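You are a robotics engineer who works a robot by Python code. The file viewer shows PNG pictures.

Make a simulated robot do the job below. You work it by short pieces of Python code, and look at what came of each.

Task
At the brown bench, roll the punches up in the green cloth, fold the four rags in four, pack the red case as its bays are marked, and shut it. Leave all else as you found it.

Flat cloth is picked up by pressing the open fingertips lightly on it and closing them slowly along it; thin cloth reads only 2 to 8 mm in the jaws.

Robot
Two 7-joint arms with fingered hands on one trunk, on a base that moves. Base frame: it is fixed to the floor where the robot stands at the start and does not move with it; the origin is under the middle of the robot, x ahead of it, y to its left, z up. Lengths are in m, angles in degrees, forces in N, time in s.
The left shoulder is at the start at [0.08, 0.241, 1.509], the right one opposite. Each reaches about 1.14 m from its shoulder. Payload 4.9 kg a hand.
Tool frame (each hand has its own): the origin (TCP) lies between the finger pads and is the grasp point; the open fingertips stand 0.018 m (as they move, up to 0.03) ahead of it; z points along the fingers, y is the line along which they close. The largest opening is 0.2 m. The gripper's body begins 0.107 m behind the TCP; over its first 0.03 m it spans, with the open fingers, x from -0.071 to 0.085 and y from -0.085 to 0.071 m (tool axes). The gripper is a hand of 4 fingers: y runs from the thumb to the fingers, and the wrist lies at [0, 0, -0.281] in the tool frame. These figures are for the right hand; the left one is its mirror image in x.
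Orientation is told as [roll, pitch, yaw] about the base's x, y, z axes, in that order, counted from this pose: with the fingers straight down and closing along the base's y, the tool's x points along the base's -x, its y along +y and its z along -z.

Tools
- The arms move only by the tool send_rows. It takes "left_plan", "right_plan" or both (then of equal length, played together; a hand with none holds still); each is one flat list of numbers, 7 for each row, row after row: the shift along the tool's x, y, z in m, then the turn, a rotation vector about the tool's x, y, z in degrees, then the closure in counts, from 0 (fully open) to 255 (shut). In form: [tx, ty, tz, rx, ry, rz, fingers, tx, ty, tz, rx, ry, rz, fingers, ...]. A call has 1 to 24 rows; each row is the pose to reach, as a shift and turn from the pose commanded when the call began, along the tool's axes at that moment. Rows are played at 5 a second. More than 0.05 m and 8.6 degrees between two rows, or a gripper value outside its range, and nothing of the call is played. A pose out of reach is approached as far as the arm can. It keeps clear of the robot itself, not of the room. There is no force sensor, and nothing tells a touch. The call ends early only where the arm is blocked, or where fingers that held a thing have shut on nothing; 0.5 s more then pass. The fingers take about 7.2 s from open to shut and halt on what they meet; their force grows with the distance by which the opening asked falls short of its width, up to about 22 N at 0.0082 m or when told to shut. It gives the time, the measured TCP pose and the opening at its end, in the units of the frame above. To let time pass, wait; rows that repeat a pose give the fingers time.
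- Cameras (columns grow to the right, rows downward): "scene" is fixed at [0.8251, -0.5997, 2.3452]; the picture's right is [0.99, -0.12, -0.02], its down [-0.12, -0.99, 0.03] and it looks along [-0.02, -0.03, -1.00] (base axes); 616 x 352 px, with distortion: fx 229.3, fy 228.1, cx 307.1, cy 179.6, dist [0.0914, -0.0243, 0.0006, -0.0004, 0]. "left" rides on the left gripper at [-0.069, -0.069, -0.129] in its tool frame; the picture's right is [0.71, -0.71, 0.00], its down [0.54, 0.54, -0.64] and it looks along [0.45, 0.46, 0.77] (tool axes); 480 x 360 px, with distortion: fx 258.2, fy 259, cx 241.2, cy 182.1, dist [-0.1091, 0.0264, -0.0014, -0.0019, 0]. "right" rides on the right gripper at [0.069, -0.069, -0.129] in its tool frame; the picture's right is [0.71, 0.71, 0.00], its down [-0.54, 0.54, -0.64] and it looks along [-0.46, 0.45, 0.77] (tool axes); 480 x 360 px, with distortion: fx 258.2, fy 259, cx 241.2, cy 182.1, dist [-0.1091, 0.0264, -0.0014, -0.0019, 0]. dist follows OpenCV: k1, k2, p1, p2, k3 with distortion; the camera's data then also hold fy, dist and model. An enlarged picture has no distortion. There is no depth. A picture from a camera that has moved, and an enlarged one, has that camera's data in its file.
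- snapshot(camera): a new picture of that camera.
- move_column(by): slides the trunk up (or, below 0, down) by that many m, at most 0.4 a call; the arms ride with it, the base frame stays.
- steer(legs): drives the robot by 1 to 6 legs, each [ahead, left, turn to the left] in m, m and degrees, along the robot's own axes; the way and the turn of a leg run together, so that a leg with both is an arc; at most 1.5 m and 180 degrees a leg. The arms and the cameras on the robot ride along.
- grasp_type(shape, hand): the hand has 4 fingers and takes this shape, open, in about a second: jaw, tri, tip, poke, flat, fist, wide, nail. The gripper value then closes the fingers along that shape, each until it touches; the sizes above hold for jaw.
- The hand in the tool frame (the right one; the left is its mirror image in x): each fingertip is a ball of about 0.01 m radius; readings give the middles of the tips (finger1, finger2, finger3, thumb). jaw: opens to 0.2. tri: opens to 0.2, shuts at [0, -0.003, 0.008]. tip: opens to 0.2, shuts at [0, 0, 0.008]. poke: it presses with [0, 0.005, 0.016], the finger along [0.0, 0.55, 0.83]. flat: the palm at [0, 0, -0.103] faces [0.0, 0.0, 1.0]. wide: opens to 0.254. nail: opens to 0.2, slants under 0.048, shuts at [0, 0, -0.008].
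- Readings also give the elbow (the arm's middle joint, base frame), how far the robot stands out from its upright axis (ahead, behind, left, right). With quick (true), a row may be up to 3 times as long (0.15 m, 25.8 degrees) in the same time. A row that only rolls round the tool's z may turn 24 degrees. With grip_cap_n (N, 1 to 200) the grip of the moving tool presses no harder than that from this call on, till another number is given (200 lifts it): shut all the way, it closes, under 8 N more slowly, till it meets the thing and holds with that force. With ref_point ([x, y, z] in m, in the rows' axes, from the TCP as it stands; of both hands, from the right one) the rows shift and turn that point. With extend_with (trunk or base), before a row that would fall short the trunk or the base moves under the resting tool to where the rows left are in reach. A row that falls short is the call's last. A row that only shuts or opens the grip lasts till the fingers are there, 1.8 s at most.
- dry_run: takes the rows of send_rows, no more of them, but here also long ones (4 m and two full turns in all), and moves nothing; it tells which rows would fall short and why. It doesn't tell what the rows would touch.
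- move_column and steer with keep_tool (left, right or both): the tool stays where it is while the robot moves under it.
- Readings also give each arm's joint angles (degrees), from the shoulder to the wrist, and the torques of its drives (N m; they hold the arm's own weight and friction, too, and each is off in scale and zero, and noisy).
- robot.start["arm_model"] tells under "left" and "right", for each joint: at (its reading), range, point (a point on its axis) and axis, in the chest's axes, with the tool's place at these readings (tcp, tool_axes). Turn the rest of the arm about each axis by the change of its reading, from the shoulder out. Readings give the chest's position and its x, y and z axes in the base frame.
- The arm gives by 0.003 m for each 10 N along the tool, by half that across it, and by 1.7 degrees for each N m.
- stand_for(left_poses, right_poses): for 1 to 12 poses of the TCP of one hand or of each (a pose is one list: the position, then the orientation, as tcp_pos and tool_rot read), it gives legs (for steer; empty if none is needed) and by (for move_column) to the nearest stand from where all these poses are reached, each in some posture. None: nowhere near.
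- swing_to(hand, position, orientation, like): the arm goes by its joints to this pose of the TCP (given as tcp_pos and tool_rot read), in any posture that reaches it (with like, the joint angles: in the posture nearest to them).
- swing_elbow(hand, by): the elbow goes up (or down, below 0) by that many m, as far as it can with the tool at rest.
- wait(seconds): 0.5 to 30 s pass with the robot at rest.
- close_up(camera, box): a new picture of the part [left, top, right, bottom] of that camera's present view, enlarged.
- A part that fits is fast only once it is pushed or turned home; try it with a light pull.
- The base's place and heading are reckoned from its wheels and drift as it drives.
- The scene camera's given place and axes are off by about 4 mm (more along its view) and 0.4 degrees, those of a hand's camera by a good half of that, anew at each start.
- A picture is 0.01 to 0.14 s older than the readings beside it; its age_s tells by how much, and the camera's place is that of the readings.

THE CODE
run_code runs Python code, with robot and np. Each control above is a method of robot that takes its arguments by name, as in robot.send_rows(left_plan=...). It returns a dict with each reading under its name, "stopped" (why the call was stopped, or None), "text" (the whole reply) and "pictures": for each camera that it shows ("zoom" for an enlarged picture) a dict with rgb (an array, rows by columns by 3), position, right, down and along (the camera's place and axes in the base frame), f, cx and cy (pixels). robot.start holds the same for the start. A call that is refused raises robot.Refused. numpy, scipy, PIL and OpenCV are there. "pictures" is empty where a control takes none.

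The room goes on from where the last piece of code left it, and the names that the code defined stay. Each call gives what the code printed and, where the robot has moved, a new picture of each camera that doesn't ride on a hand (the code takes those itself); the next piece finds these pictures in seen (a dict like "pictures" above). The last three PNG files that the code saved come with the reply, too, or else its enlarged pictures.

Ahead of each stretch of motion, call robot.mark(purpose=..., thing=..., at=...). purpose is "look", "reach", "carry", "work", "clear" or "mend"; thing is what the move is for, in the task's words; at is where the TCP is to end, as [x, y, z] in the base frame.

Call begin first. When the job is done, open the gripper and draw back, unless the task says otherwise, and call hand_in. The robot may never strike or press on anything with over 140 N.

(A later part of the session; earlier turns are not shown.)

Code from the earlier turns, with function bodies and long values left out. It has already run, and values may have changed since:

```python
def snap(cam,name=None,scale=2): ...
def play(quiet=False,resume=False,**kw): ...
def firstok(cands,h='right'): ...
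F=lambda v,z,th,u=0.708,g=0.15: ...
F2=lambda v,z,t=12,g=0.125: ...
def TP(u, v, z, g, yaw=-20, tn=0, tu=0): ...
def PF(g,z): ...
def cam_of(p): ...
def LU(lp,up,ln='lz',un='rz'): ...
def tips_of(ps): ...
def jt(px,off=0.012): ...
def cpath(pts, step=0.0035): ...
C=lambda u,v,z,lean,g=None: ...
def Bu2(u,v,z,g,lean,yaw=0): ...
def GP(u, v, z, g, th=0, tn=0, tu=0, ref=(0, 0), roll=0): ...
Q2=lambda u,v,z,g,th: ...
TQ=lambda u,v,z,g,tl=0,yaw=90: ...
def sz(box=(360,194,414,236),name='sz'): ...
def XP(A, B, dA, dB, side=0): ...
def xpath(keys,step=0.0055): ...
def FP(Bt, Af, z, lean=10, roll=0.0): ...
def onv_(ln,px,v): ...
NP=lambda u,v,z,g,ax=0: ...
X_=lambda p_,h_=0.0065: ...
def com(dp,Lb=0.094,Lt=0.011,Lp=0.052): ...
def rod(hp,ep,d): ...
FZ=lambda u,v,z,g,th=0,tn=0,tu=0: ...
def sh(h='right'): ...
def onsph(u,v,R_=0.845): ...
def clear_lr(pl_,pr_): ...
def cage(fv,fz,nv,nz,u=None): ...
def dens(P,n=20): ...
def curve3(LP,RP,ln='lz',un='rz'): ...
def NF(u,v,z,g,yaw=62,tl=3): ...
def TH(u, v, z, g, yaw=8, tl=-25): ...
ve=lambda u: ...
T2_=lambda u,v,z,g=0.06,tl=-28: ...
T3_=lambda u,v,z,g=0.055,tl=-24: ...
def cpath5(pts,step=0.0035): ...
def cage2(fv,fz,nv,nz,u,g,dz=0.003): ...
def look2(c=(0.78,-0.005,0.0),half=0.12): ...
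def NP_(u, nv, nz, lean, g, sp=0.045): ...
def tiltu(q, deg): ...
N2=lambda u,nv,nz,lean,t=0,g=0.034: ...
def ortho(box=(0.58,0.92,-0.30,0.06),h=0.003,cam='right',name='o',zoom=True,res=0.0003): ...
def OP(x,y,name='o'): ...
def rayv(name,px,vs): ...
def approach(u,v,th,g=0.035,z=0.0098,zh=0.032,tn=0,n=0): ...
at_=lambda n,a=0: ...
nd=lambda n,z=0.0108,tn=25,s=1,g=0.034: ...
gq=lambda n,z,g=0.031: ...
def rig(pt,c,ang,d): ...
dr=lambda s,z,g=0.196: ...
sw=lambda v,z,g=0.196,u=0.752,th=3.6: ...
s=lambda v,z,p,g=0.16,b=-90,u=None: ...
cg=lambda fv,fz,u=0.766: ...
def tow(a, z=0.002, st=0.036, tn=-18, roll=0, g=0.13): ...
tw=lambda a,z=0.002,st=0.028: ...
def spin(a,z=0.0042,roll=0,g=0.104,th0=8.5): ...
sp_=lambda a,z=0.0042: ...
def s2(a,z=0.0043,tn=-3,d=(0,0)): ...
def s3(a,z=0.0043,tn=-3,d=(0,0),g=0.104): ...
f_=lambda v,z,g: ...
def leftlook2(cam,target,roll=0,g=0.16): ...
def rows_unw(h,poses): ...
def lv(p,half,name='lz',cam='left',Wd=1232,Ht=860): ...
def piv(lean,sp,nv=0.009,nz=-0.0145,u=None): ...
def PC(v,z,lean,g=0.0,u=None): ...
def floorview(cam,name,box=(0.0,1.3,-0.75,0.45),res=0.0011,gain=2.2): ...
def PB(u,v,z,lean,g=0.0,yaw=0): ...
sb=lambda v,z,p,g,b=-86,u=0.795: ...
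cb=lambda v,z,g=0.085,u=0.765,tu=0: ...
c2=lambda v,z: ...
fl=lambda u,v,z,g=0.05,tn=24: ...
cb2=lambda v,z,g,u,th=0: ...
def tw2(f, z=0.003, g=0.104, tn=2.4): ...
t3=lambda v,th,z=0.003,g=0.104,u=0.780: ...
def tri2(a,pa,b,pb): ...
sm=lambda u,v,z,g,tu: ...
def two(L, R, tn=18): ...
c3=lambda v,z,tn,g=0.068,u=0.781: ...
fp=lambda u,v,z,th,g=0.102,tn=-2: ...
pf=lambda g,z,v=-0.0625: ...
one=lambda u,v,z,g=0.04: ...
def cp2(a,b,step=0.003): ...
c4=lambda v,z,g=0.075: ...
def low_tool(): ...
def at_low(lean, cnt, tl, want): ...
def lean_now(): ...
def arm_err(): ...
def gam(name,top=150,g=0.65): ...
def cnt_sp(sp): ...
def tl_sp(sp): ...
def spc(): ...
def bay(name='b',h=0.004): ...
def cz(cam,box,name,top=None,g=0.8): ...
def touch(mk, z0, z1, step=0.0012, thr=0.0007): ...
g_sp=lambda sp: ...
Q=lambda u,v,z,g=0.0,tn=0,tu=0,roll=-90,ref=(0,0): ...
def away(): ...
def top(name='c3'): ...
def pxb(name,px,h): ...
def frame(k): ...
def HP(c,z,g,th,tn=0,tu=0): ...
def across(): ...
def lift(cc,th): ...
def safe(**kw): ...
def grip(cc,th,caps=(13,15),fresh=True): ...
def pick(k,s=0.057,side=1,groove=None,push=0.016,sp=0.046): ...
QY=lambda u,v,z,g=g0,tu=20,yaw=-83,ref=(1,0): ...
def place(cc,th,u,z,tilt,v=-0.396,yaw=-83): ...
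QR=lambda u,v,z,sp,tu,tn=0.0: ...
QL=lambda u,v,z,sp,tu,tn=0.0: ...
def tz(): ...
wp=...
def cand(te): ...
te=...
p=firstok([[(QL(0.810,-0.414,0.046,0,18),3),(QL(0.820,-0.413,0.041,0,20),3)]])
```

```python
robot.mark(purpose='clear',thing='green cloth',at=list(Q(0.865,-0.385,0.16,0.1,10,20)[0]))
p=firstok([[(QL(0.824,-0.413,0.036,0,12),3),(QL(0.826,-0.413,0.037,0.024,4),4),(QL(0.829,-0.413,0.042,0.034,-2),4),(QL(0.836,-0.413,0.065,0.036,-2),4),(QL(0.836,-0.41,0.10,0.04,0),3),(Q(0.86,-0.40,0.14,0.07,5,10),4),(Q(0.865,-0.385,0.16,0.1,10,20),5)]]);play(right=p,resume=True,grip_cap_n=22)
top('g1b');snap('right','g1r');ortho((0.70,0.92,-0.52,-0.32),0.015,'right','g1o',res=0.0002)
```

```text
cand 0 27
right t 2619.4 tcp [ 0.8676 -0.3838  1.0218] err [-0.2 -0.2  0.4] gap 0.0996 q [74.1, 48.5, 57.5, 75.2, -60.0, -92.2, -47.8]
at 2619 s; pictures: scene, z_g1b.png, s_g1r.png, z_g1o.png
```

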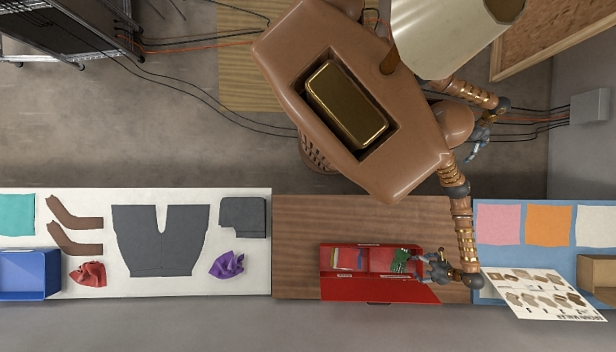

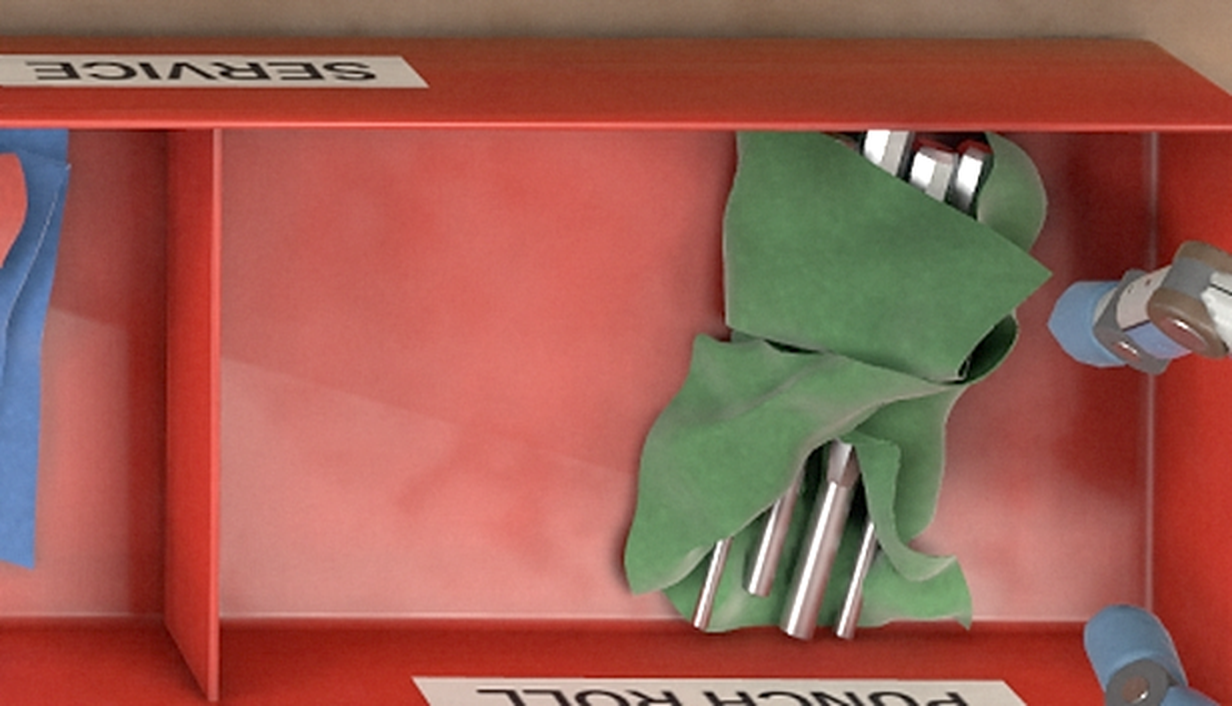

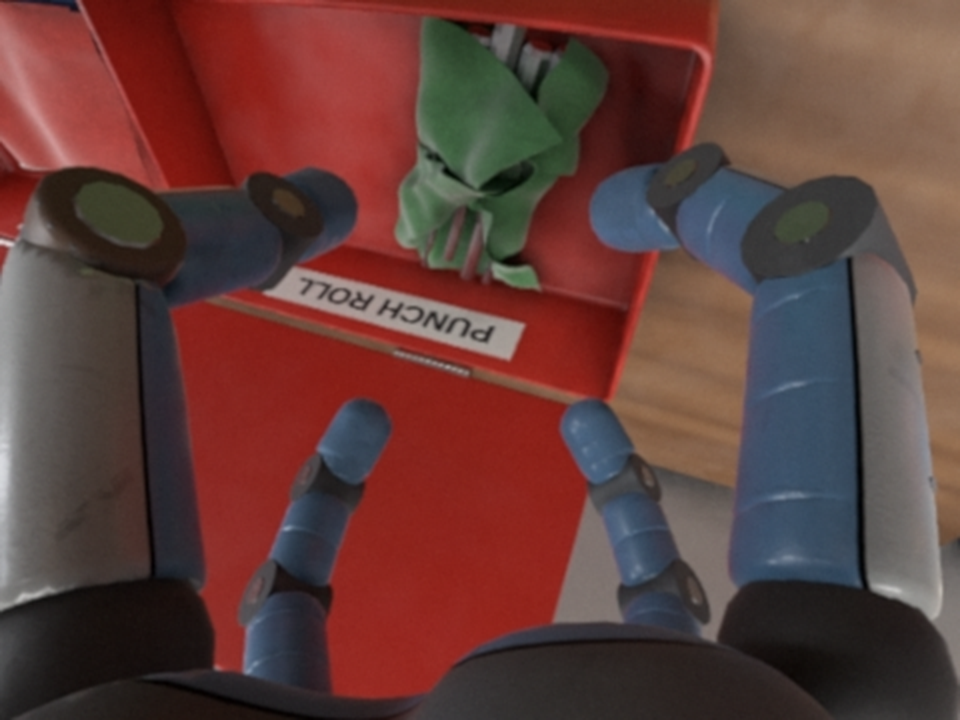

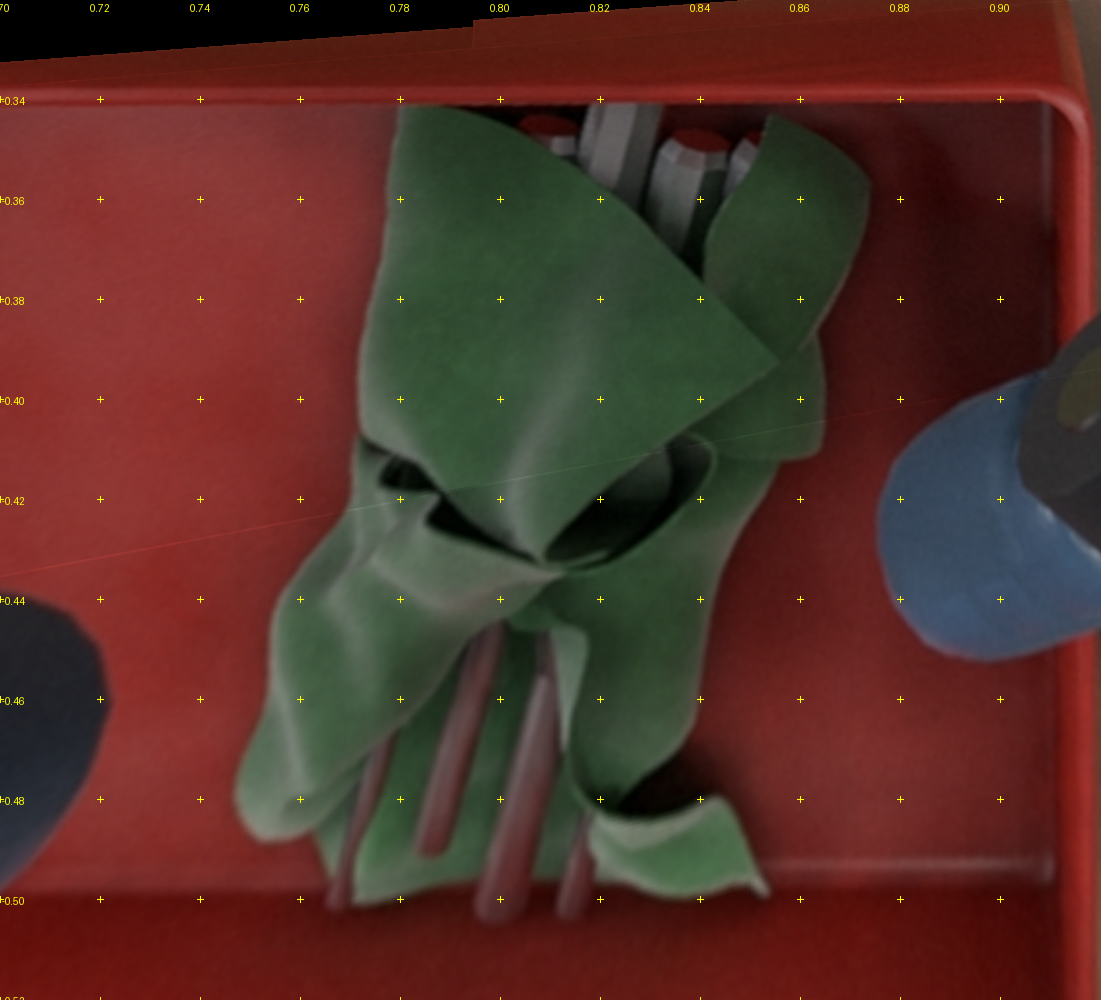

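```python
robot.mark(purpose='reach',thing='green cloth: far corner of the second turn',at=list(Q(0.745,-0.42,0.075,g_sp(0.07),0,-12)[0]))
p=firstok([[(Q(0.82,-0.40,0.135,0.09,3,8),4),(Q(0.745,-0.42,0.08,g_sp(0.075),0,t),8)] for t in(-12,-6)]);play(right=p,resume=True,grip_cap_n=22)
snap('right','g2r');ortho((0.70,0.92,-0.52,-0.32),0.015,'right','g2o',res=0.0002)
cz('right',(190,60,370,240),'g2z',170)
```

```text
cand 0 12
right t 2622.2 tcp [ 0.7434 -0.4205  0.9425] err [-0.  -0.5  0.7] gap 0.0885 q [96.1, 53.1, 71.7, 67.1, -38.2, -94.6, -69.1]
at 2622 s; pictures: scene, s_g2r.png, z_g2o.png, z_g2z.png
```

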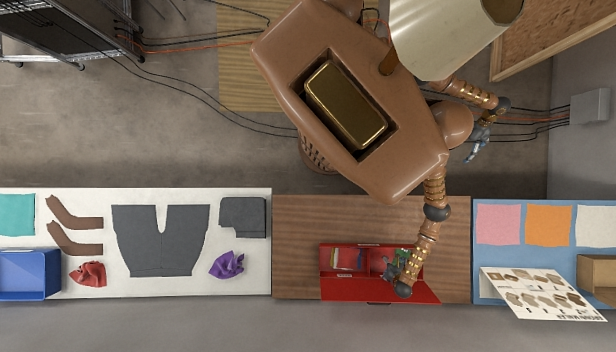

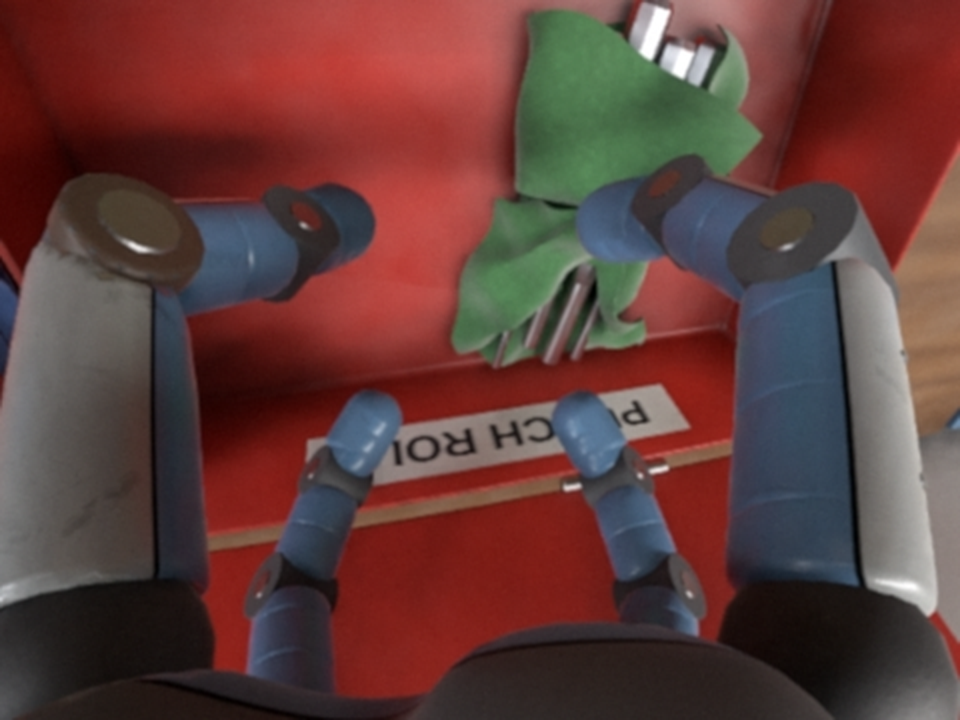

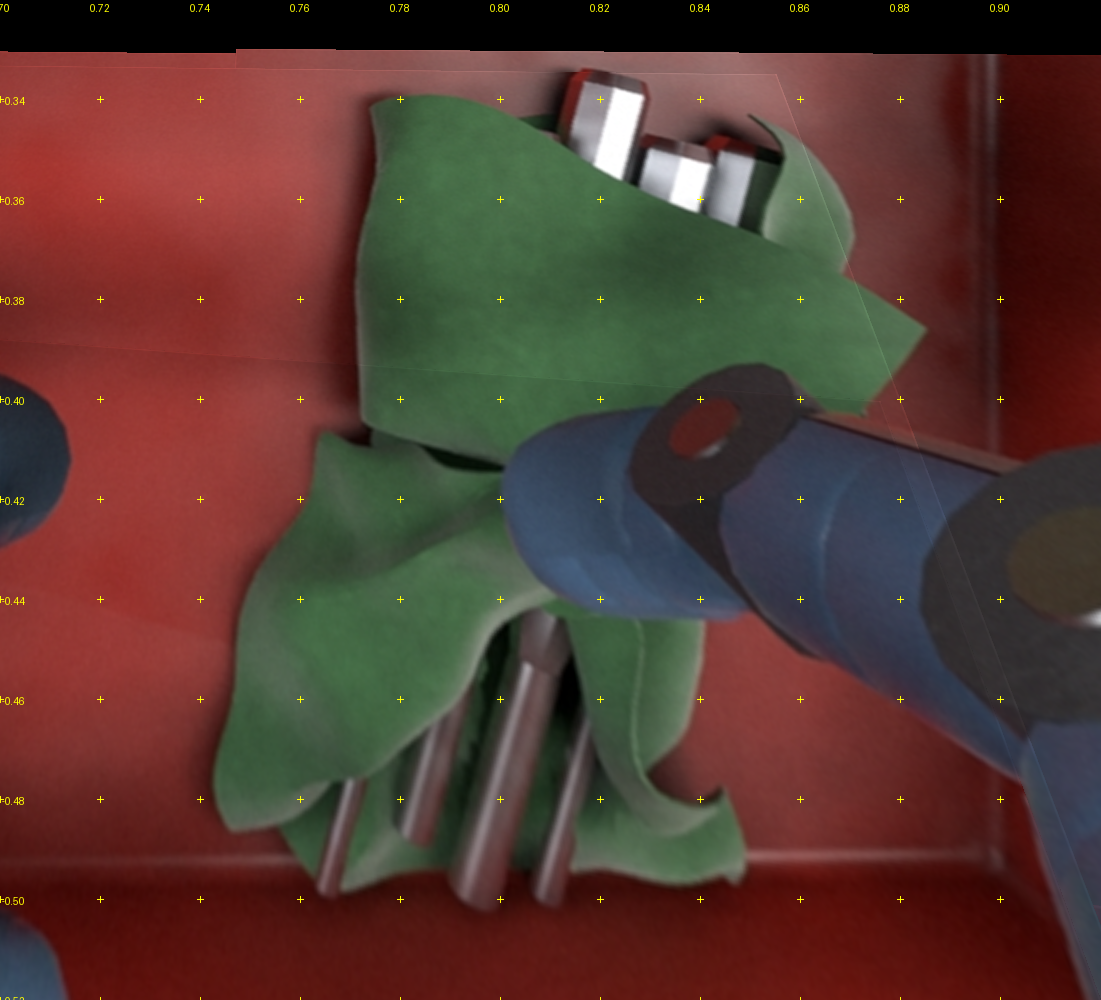

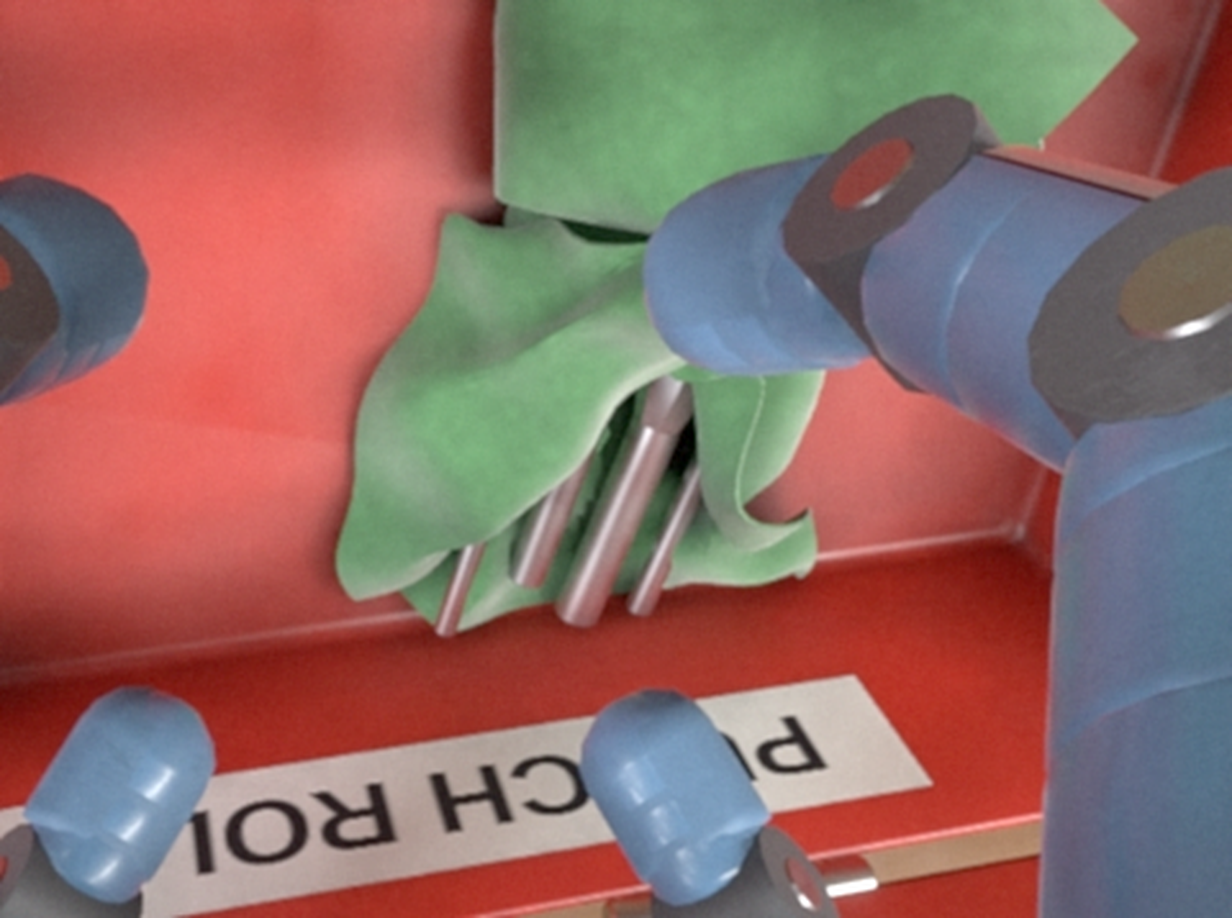

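```python
QN=lambda u,v,z,sp,tu,tn:Q(u,v,z,max(g_sp(sp),0) if sp>0 else 0,tn,tu,-90,(-1,1))
robot.mark(purpose='reach',thing='green cloth: far corner of the second turn',at=list(QN(0.774,-0.430,0.025,0,-28,12)[0]))
for tu in(-30,-25,-20):
    p=firstok([[(QN(0.744,-0.394,0.05,0.042,tu,12),8),(QN(0.748,-0.392,0.0112,0.040,tu,12),6),(QN(0.761,-0.411,0.0115,0.038,tu,12),6),(QN(0.768,-0.422,0.016,0.030,tu,12),4),(QN(0.774,-0.430,0.024,0.018,tu,12),4),(QN(0.775,-0.431,0.024,0,tu,12),2),(QN(0.775,-0.431,0.024,0,tu,12),2)]])
    if p:break
play(right=p[:-18],resume=True,grip_cap_n=22);print(across(),arm_err());snap('right','g3ar')
play(right=p[-18:-12],resume=True);print(across(),arm_err());snap('right','g3br')
play(right=p[-12:],resume=True);print(across(),arm_err());snap('right','g3cr')
robot.mark(purpose='work',thing='green cloth: far corner over the pins',at=list(Q(0.82,-0.47,0.03,0,24,-5)[0]))
p=firstok([[(Q(0.783,-0.440,0.043,0,14,-22),4),(Q(0.795,-0.452,0.047,0,18,-14),4)]]);play(right=p,resume=True,grip_cap_n=22)
print(across(),arm_err());top('g3d');snap('right','g3dr')
```

```text
cand 0 32
right t 2625.4 tcp [ 0.759  -0.4094  0.8863] err [-0.3  0.6  0.7] gap 0.0387 q [93.0, 48.9, 86.1, 72.5, -17.9, -88.9, -79.3]
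(np.float64(0.0413), np.float64(0.0397), np.float64(0.0402), np.float64(0.04)) [-0.0003  0.0005  0.0007]
right t 2627.0 tcp [ 0.7712 -0.4281  0.8856] err [-0.4 -0.1  0.4] gap 0.0354 q [94.9, 50.0, 84.4, 68.2, -18.7, -86.5, -77.7]
(np.float64(0.0387), np.float64(0.0385), np.float64(0.0378), np.float64(0.0387)) [-0.0004 -0.0001  0.0004]
right t 2629.5 tcp [ 0.7761 -0.4357  0.8897] err [-0.1  0.2  0.4] gap 0.0249 q [95.5, 50.6, 83.6, 67.0, -19.0, -86.0, -76.9]
(np.float64(0.0179), np.float64(0.0145), np.float64(0.0128), np.float64(0.013)) [-0.0001  0.0002  0.0004]
cand 0 8
right t 2631.6 tcp [ 0.7932 -0.45    0.9088] err [-0.  -0.5  0.4] gap 0.0243 q [85.3, 49.0, 79.3, 74.1, -27.6, -76.7, -69.5]
(np.float64(0.0179), np.float64(0.0131), np.float64(0.0128), np.float64(0.0135)) [ 0.     -0.0005  0.0004]
at 2632 s; pictures: scene, s_g3cr.png, z_g3d.png, s_g3dr.png
```

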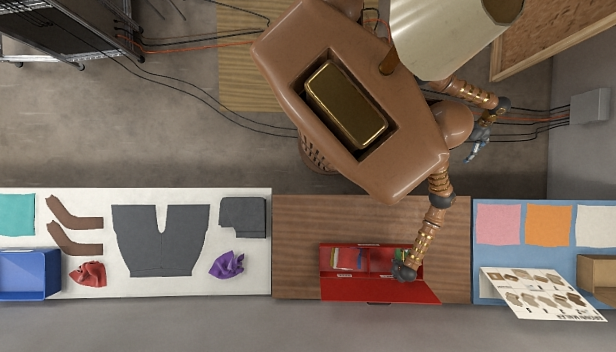

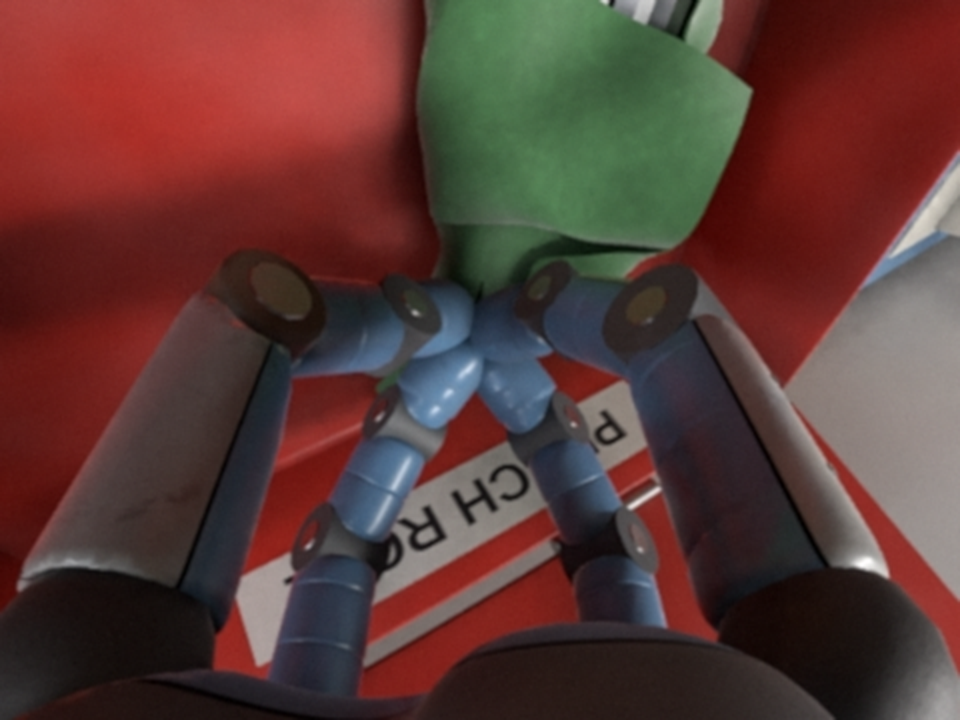

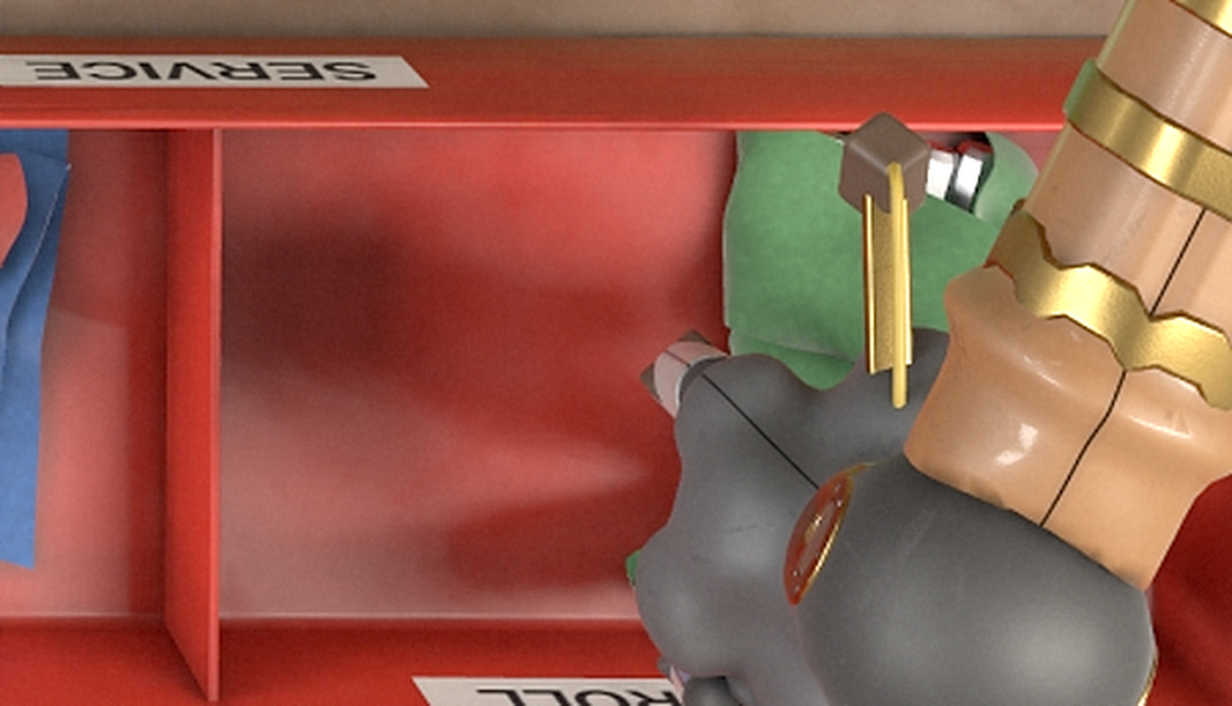

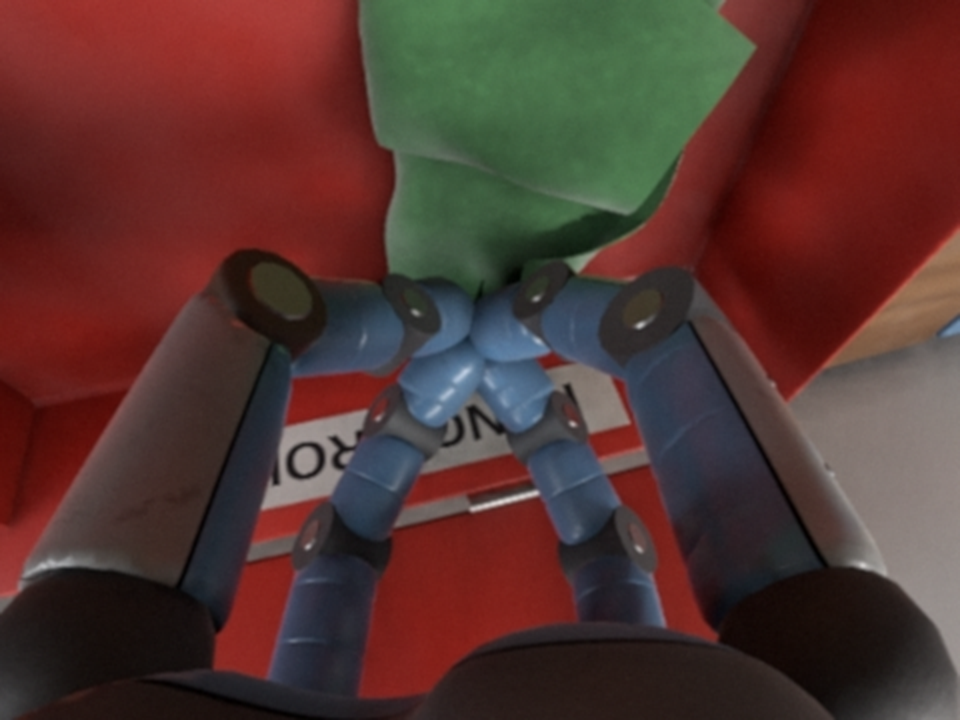

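```python
robot.mark(purpose='work',thing='green cloth: far corner over the pins',at=list(Q(0.826,-0.472,0.03,0,26,-5)[0]))
p=firstok([[(Q(0.810,-0.464,0.044,0,23,-10),4),(Q(0.826,-0.472,0.033,0,27,-6),5)]]);play(right=p,resume=True,grip_cap_n=22)
print(across(),arm_err());snap('right','g4ar')
robot.mark(purpose='clear',thing='green cloth',at=list(Q(0.865,-0.385,0.16,0.1,10,20)[0]))
p=firstok([[(Q(0.828,-0.471,0.034,g_sp(0.022),28,-6),3),(Q(0.830,-0.468,0.039,g_sp(0.029),28,-6),3),(Q(0.834,-0.462,0.065,g_sp(0.031),26,-4),4),(Q(0.84,-0.44,0.10,g_sp(0.04),18,2),4),(Q(0.85,-0.405,0.13,0.08,8,10),5),(Q(0.85,-0.40,0.15,0.11,6,12),4)]]);play(right=p,resume=True,grip_cap_n=22)
top('g4b');snap('right','g4r');ortho((0.70,0.92,-0.52,-0.32),0.015,'right','g4o',res=0.0002)
```

```text
cand 0 9
right t 2634.6 tcp [ 0.8256 -0.4688  0.8941] err [ 0.3 -0.4  0. ] gap 0.0219 q [78.6, 45.9, 78.2, 73.1, -30.5, -62.1, -63.6]
(np.float64(0.0176), np.float64(0.0147), np.float64(0.0148), np.float64(0.0135)) [ 0.0003 -0.0004  0.    ]
cand 0 23
right t 2639.8 tcp [ 0.8515 -0.3989  1.0119] err [-0.1  0.3  0.1] gap 0.1089 q [76.8, 55.2, 68.0, 73.1, -60.8, -89.7, -54.0]
at 2640 s; pictures: scene, z_g4b.png, s_g4r.png, z_g4o.png
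```

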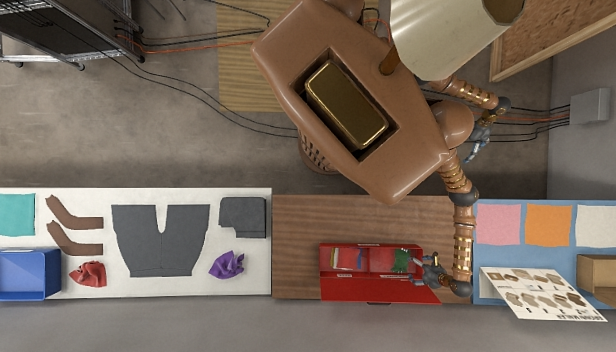

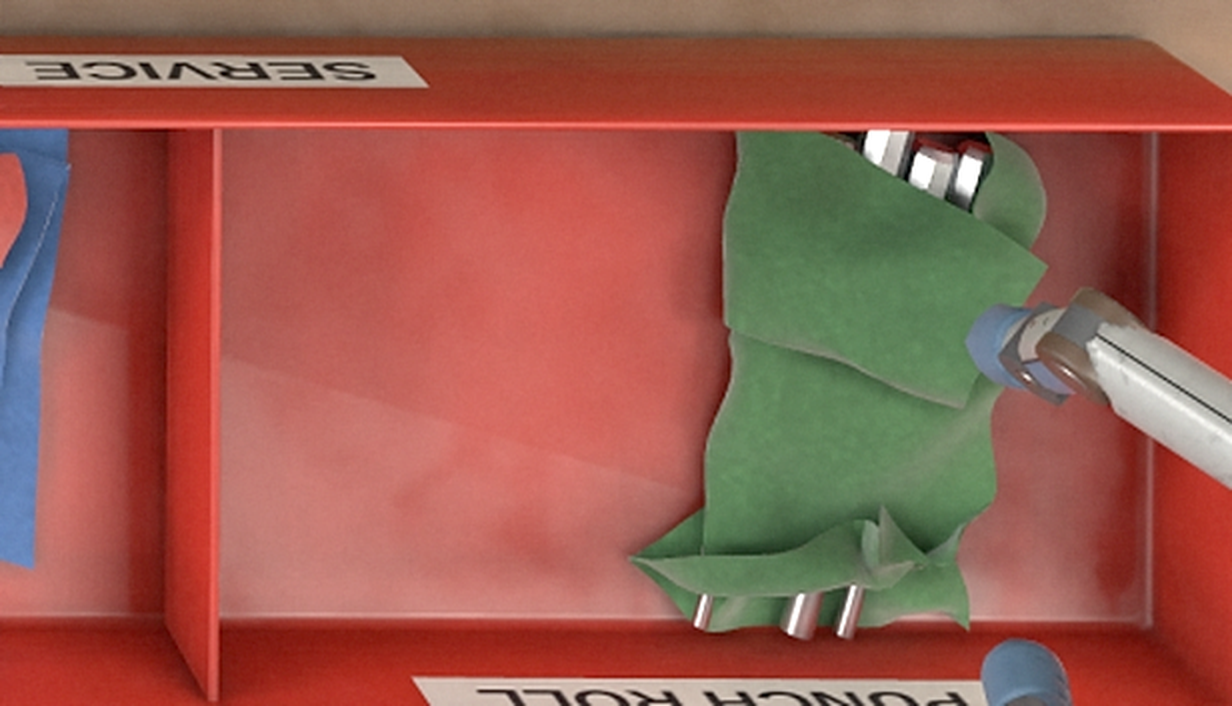

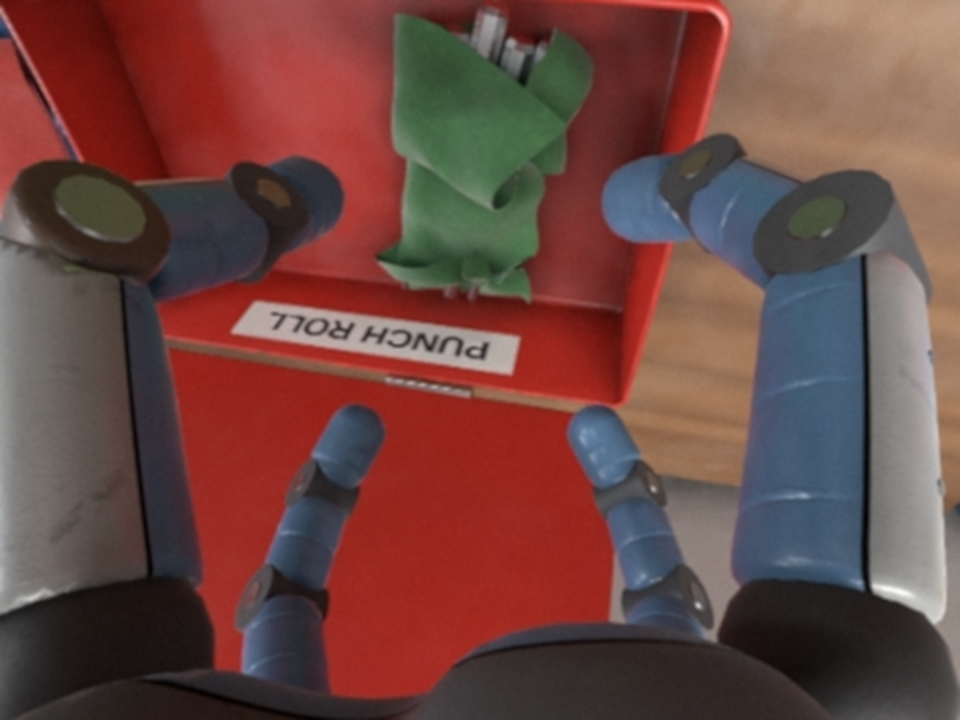

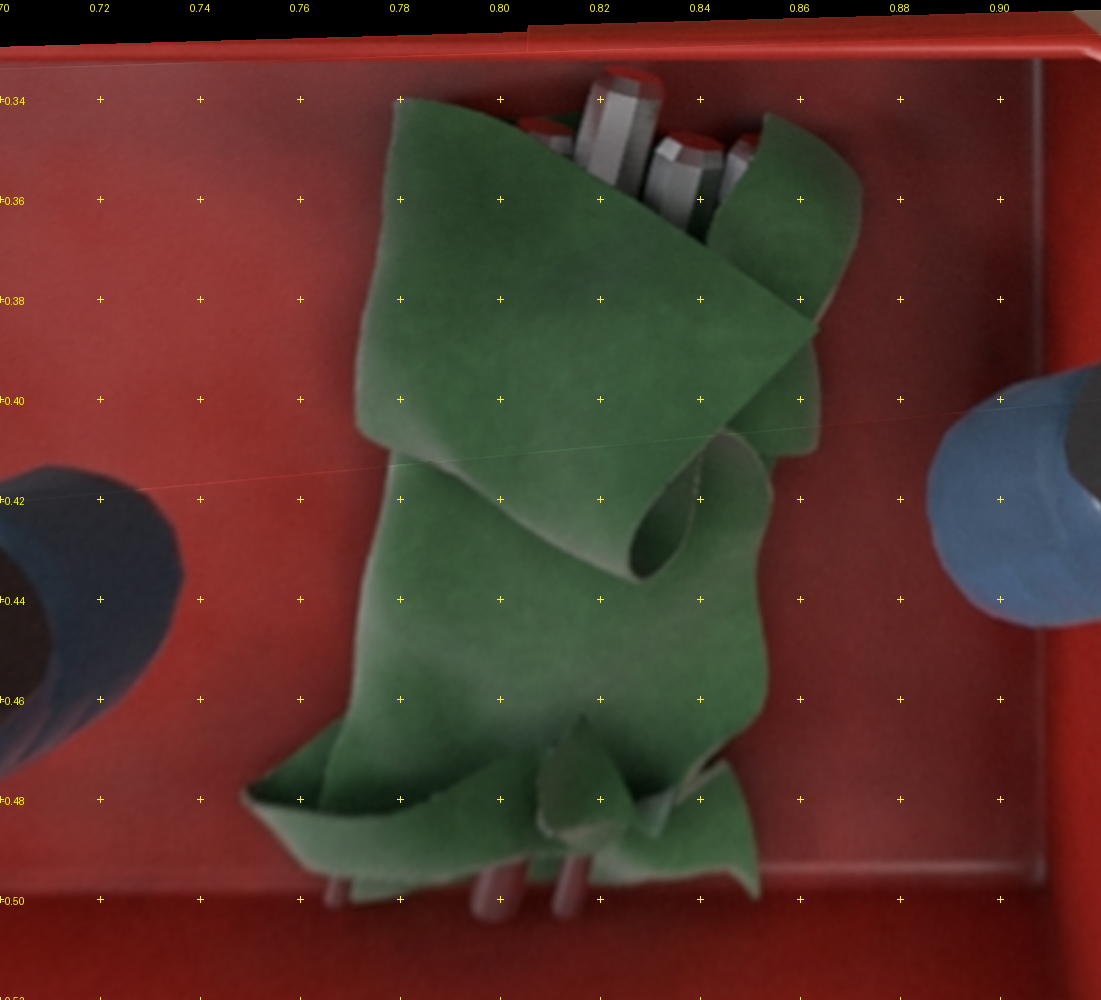

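```python
robot.mark(purpose='work',thing='punch roll: square and tighten it',at=list(QL(0.812,-0.405,0.0125,0.045,0)[0]))
p=firstok([[(QL(0.855,-0.405,0.11,0.04,-4),10),(QL(0.866,-0.406,0.06,0.023,-18),6),(QL(0.867,-0.406,0.03,0.022,-20),4),(QL(0.867,-0.406,0.0128,0.022,-20),4)]])
play(right=p,resume=True,grip_cap_n=22);print(across(),arm_err());snap('right','h1ar')
p=firstok([[(QL(0.850,-0.405,0.0128,0.028,-13),5),(QL(0.832,-0.404,0.0128,0.034,-3),5)]])
play(right=p,resume=True);print(across(),arm_err());snap('right','h1br');top('h1b')
p=firstok([[(QL(0.812,-0.404,0.0128,0.045,0),6)]])
play(right=p,resume=True);print(across(),arm_err());ortho((0.66,0.88,-0.52,-0.32),0.012,'right','h1o',res=0.0002);snap('right','h1cr');top('h1c')
```

```text
cand 0 24
right t 2645.1 tcp [ 0.8746 -0.4057  0.8789] err [-0.   0.3  0.8] gap 0.0123 q [90.2, 55.6, 83.1, 57.8, -37.8, -84.0, -65.4]
(np.float64(0.0212), np.float64(0.0227), np.float64(0.0235), np.float64(0.0223)) [-0.      0.0003  0.0008]
cand 0 10
right t 2647.7 tcp [ 0.8499 -0.4038  0.8767] err [1.3 0.1 1. ] gap 0.0309 q [87.6, 54.3, 76.6, 56.5, -50.0, -81.1, -56.0]
(np.float64(0.0357), np.float64(0.0335), np.float64(0.033), np.float64(0.0365)) [0.0013 0.0002 0.001 ]
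cand 0 6
right t 2650.5 tcp [ 0.8342 -0.4042  0.8758] err [-0.3 -0.2  1. ] gap 0.0483 q [87.5, 53.5, 75.3, 56.9, -51.6, -80.9, -55.3]
(np.float64(0.0433), np.float64(0.0423), np.float64(0.0382), np.float64(0.0469)) [-0.0003 -0.0002  0.001 ]
at 2651 s; pictures: scene, z_h1o.png, s_h1cr.png, z_h1c.png
```

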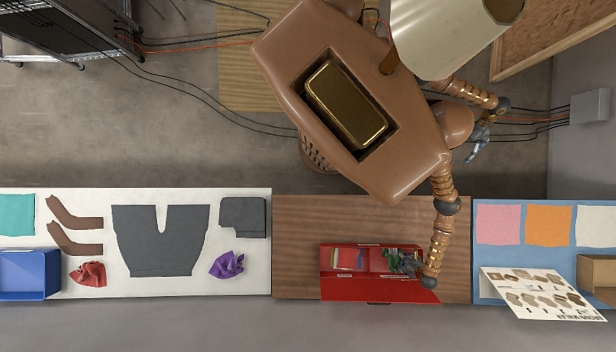

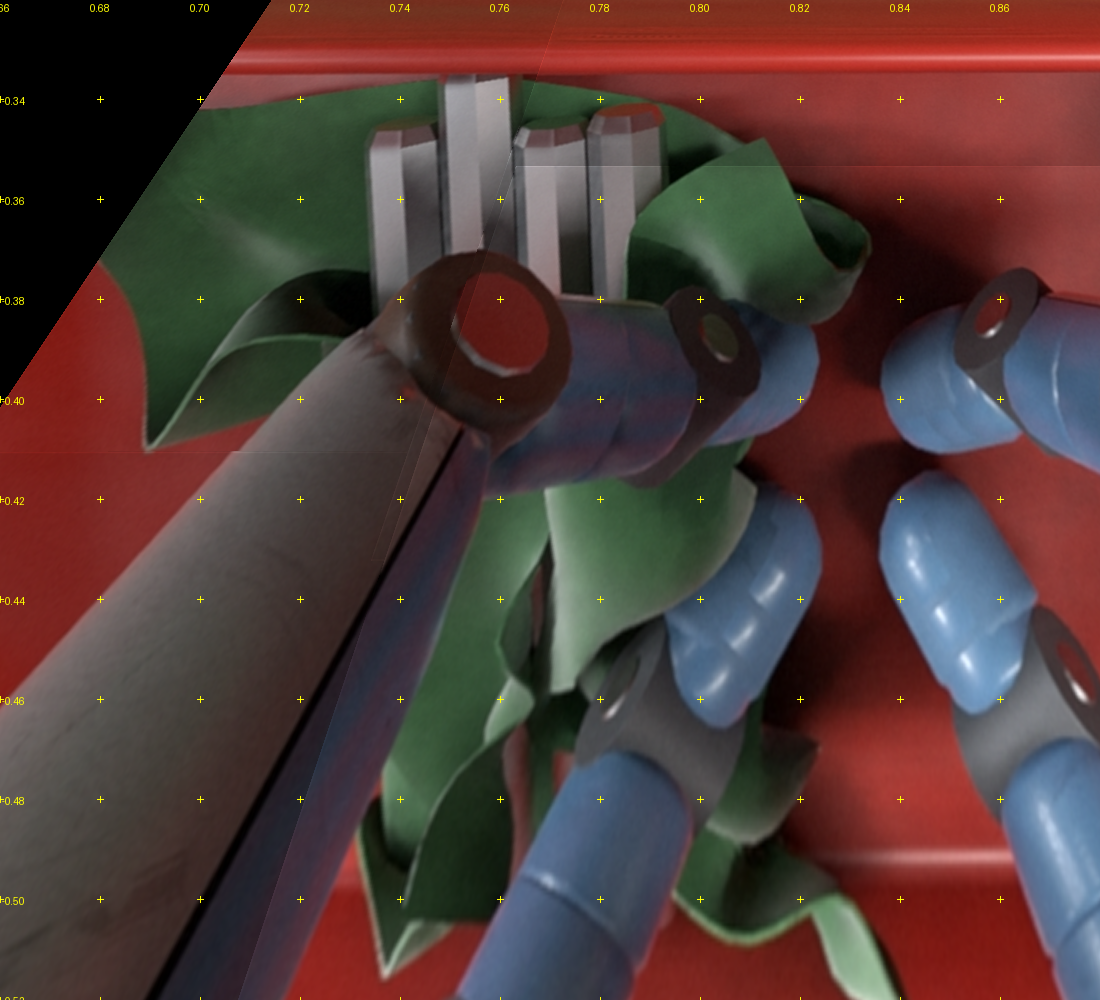

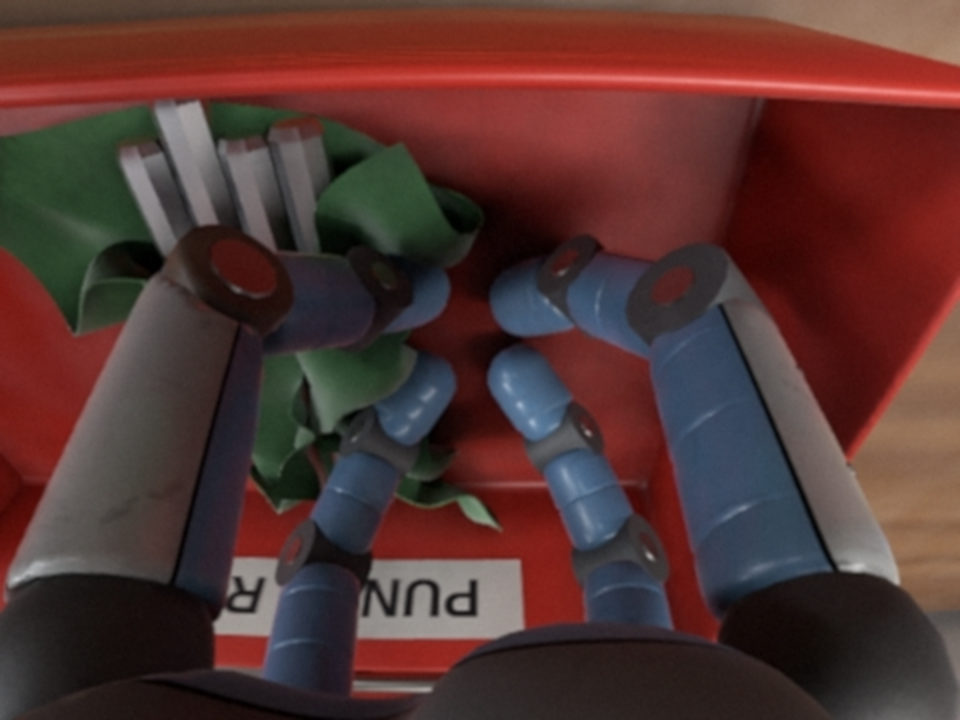

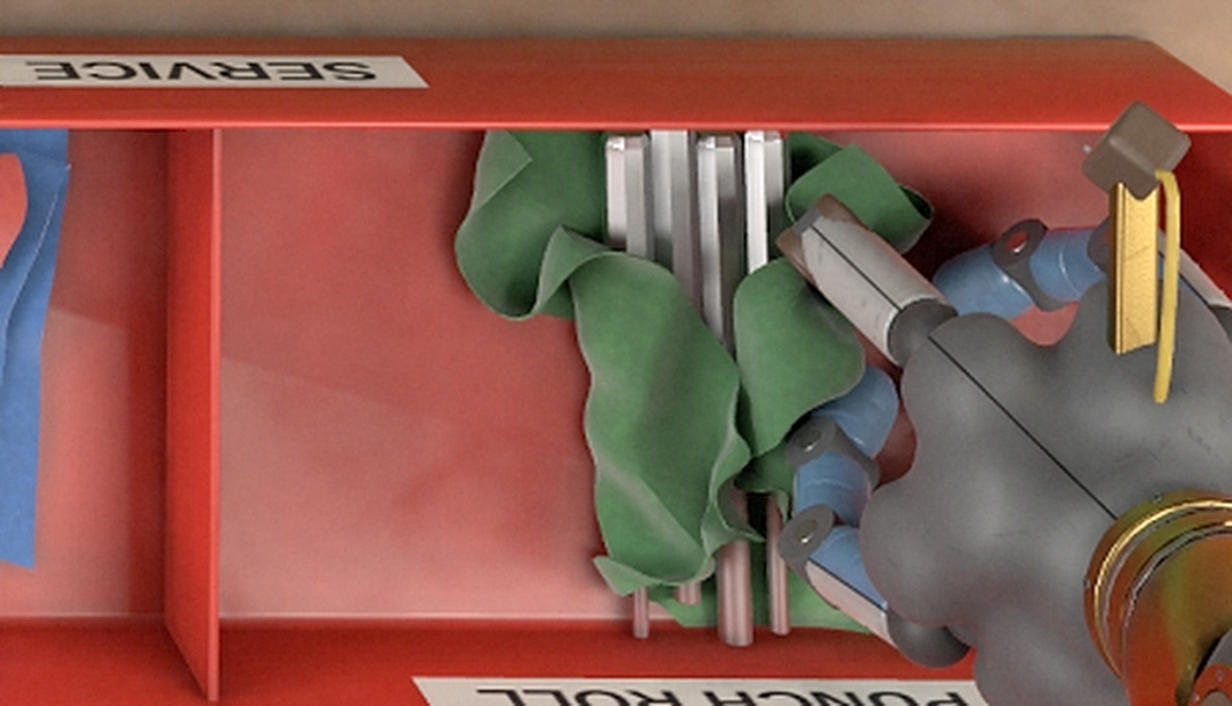

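```python
robot.mark(purpose='mend',thing='green cloth: draw the right flap out again',at=list(Q(0.865,-0.385,0.16,0.1,10,20)[0]))
p=firstok([[(QL(0.832,-0.404,0.0128,0.045,-12),5),(QL(0.836,-0.404,0.04,0.045,-12),4),(QL(0.836,-0.404,0.085,0.047,-4),4),(Q(0.86,-0.395,0.135,0.07,5,10),5),(Q(0.865,-0.385,0.16,0.1,10,20),5)]])
play(right=p,resume=True,grip_cap_n=22)
top('h2b');snap('right','h2r');ortho((0.67,0.89,-0.52,-0.32),0.015,'right','h2o',res=0.0002)
```

```text
cand 0 23
right t 2656.5 tcp [ 0.8677 -0.3839  1.0222] err [-0.1 -0.3  0.8] gap 0.0984 q [71.5, 52.5, 65.4, 75.1, -65.7, -88.2, -50.1]
at 2656 s; pictures: scene, z_h2b.png, s_h2r.png, z_h2o.png
```

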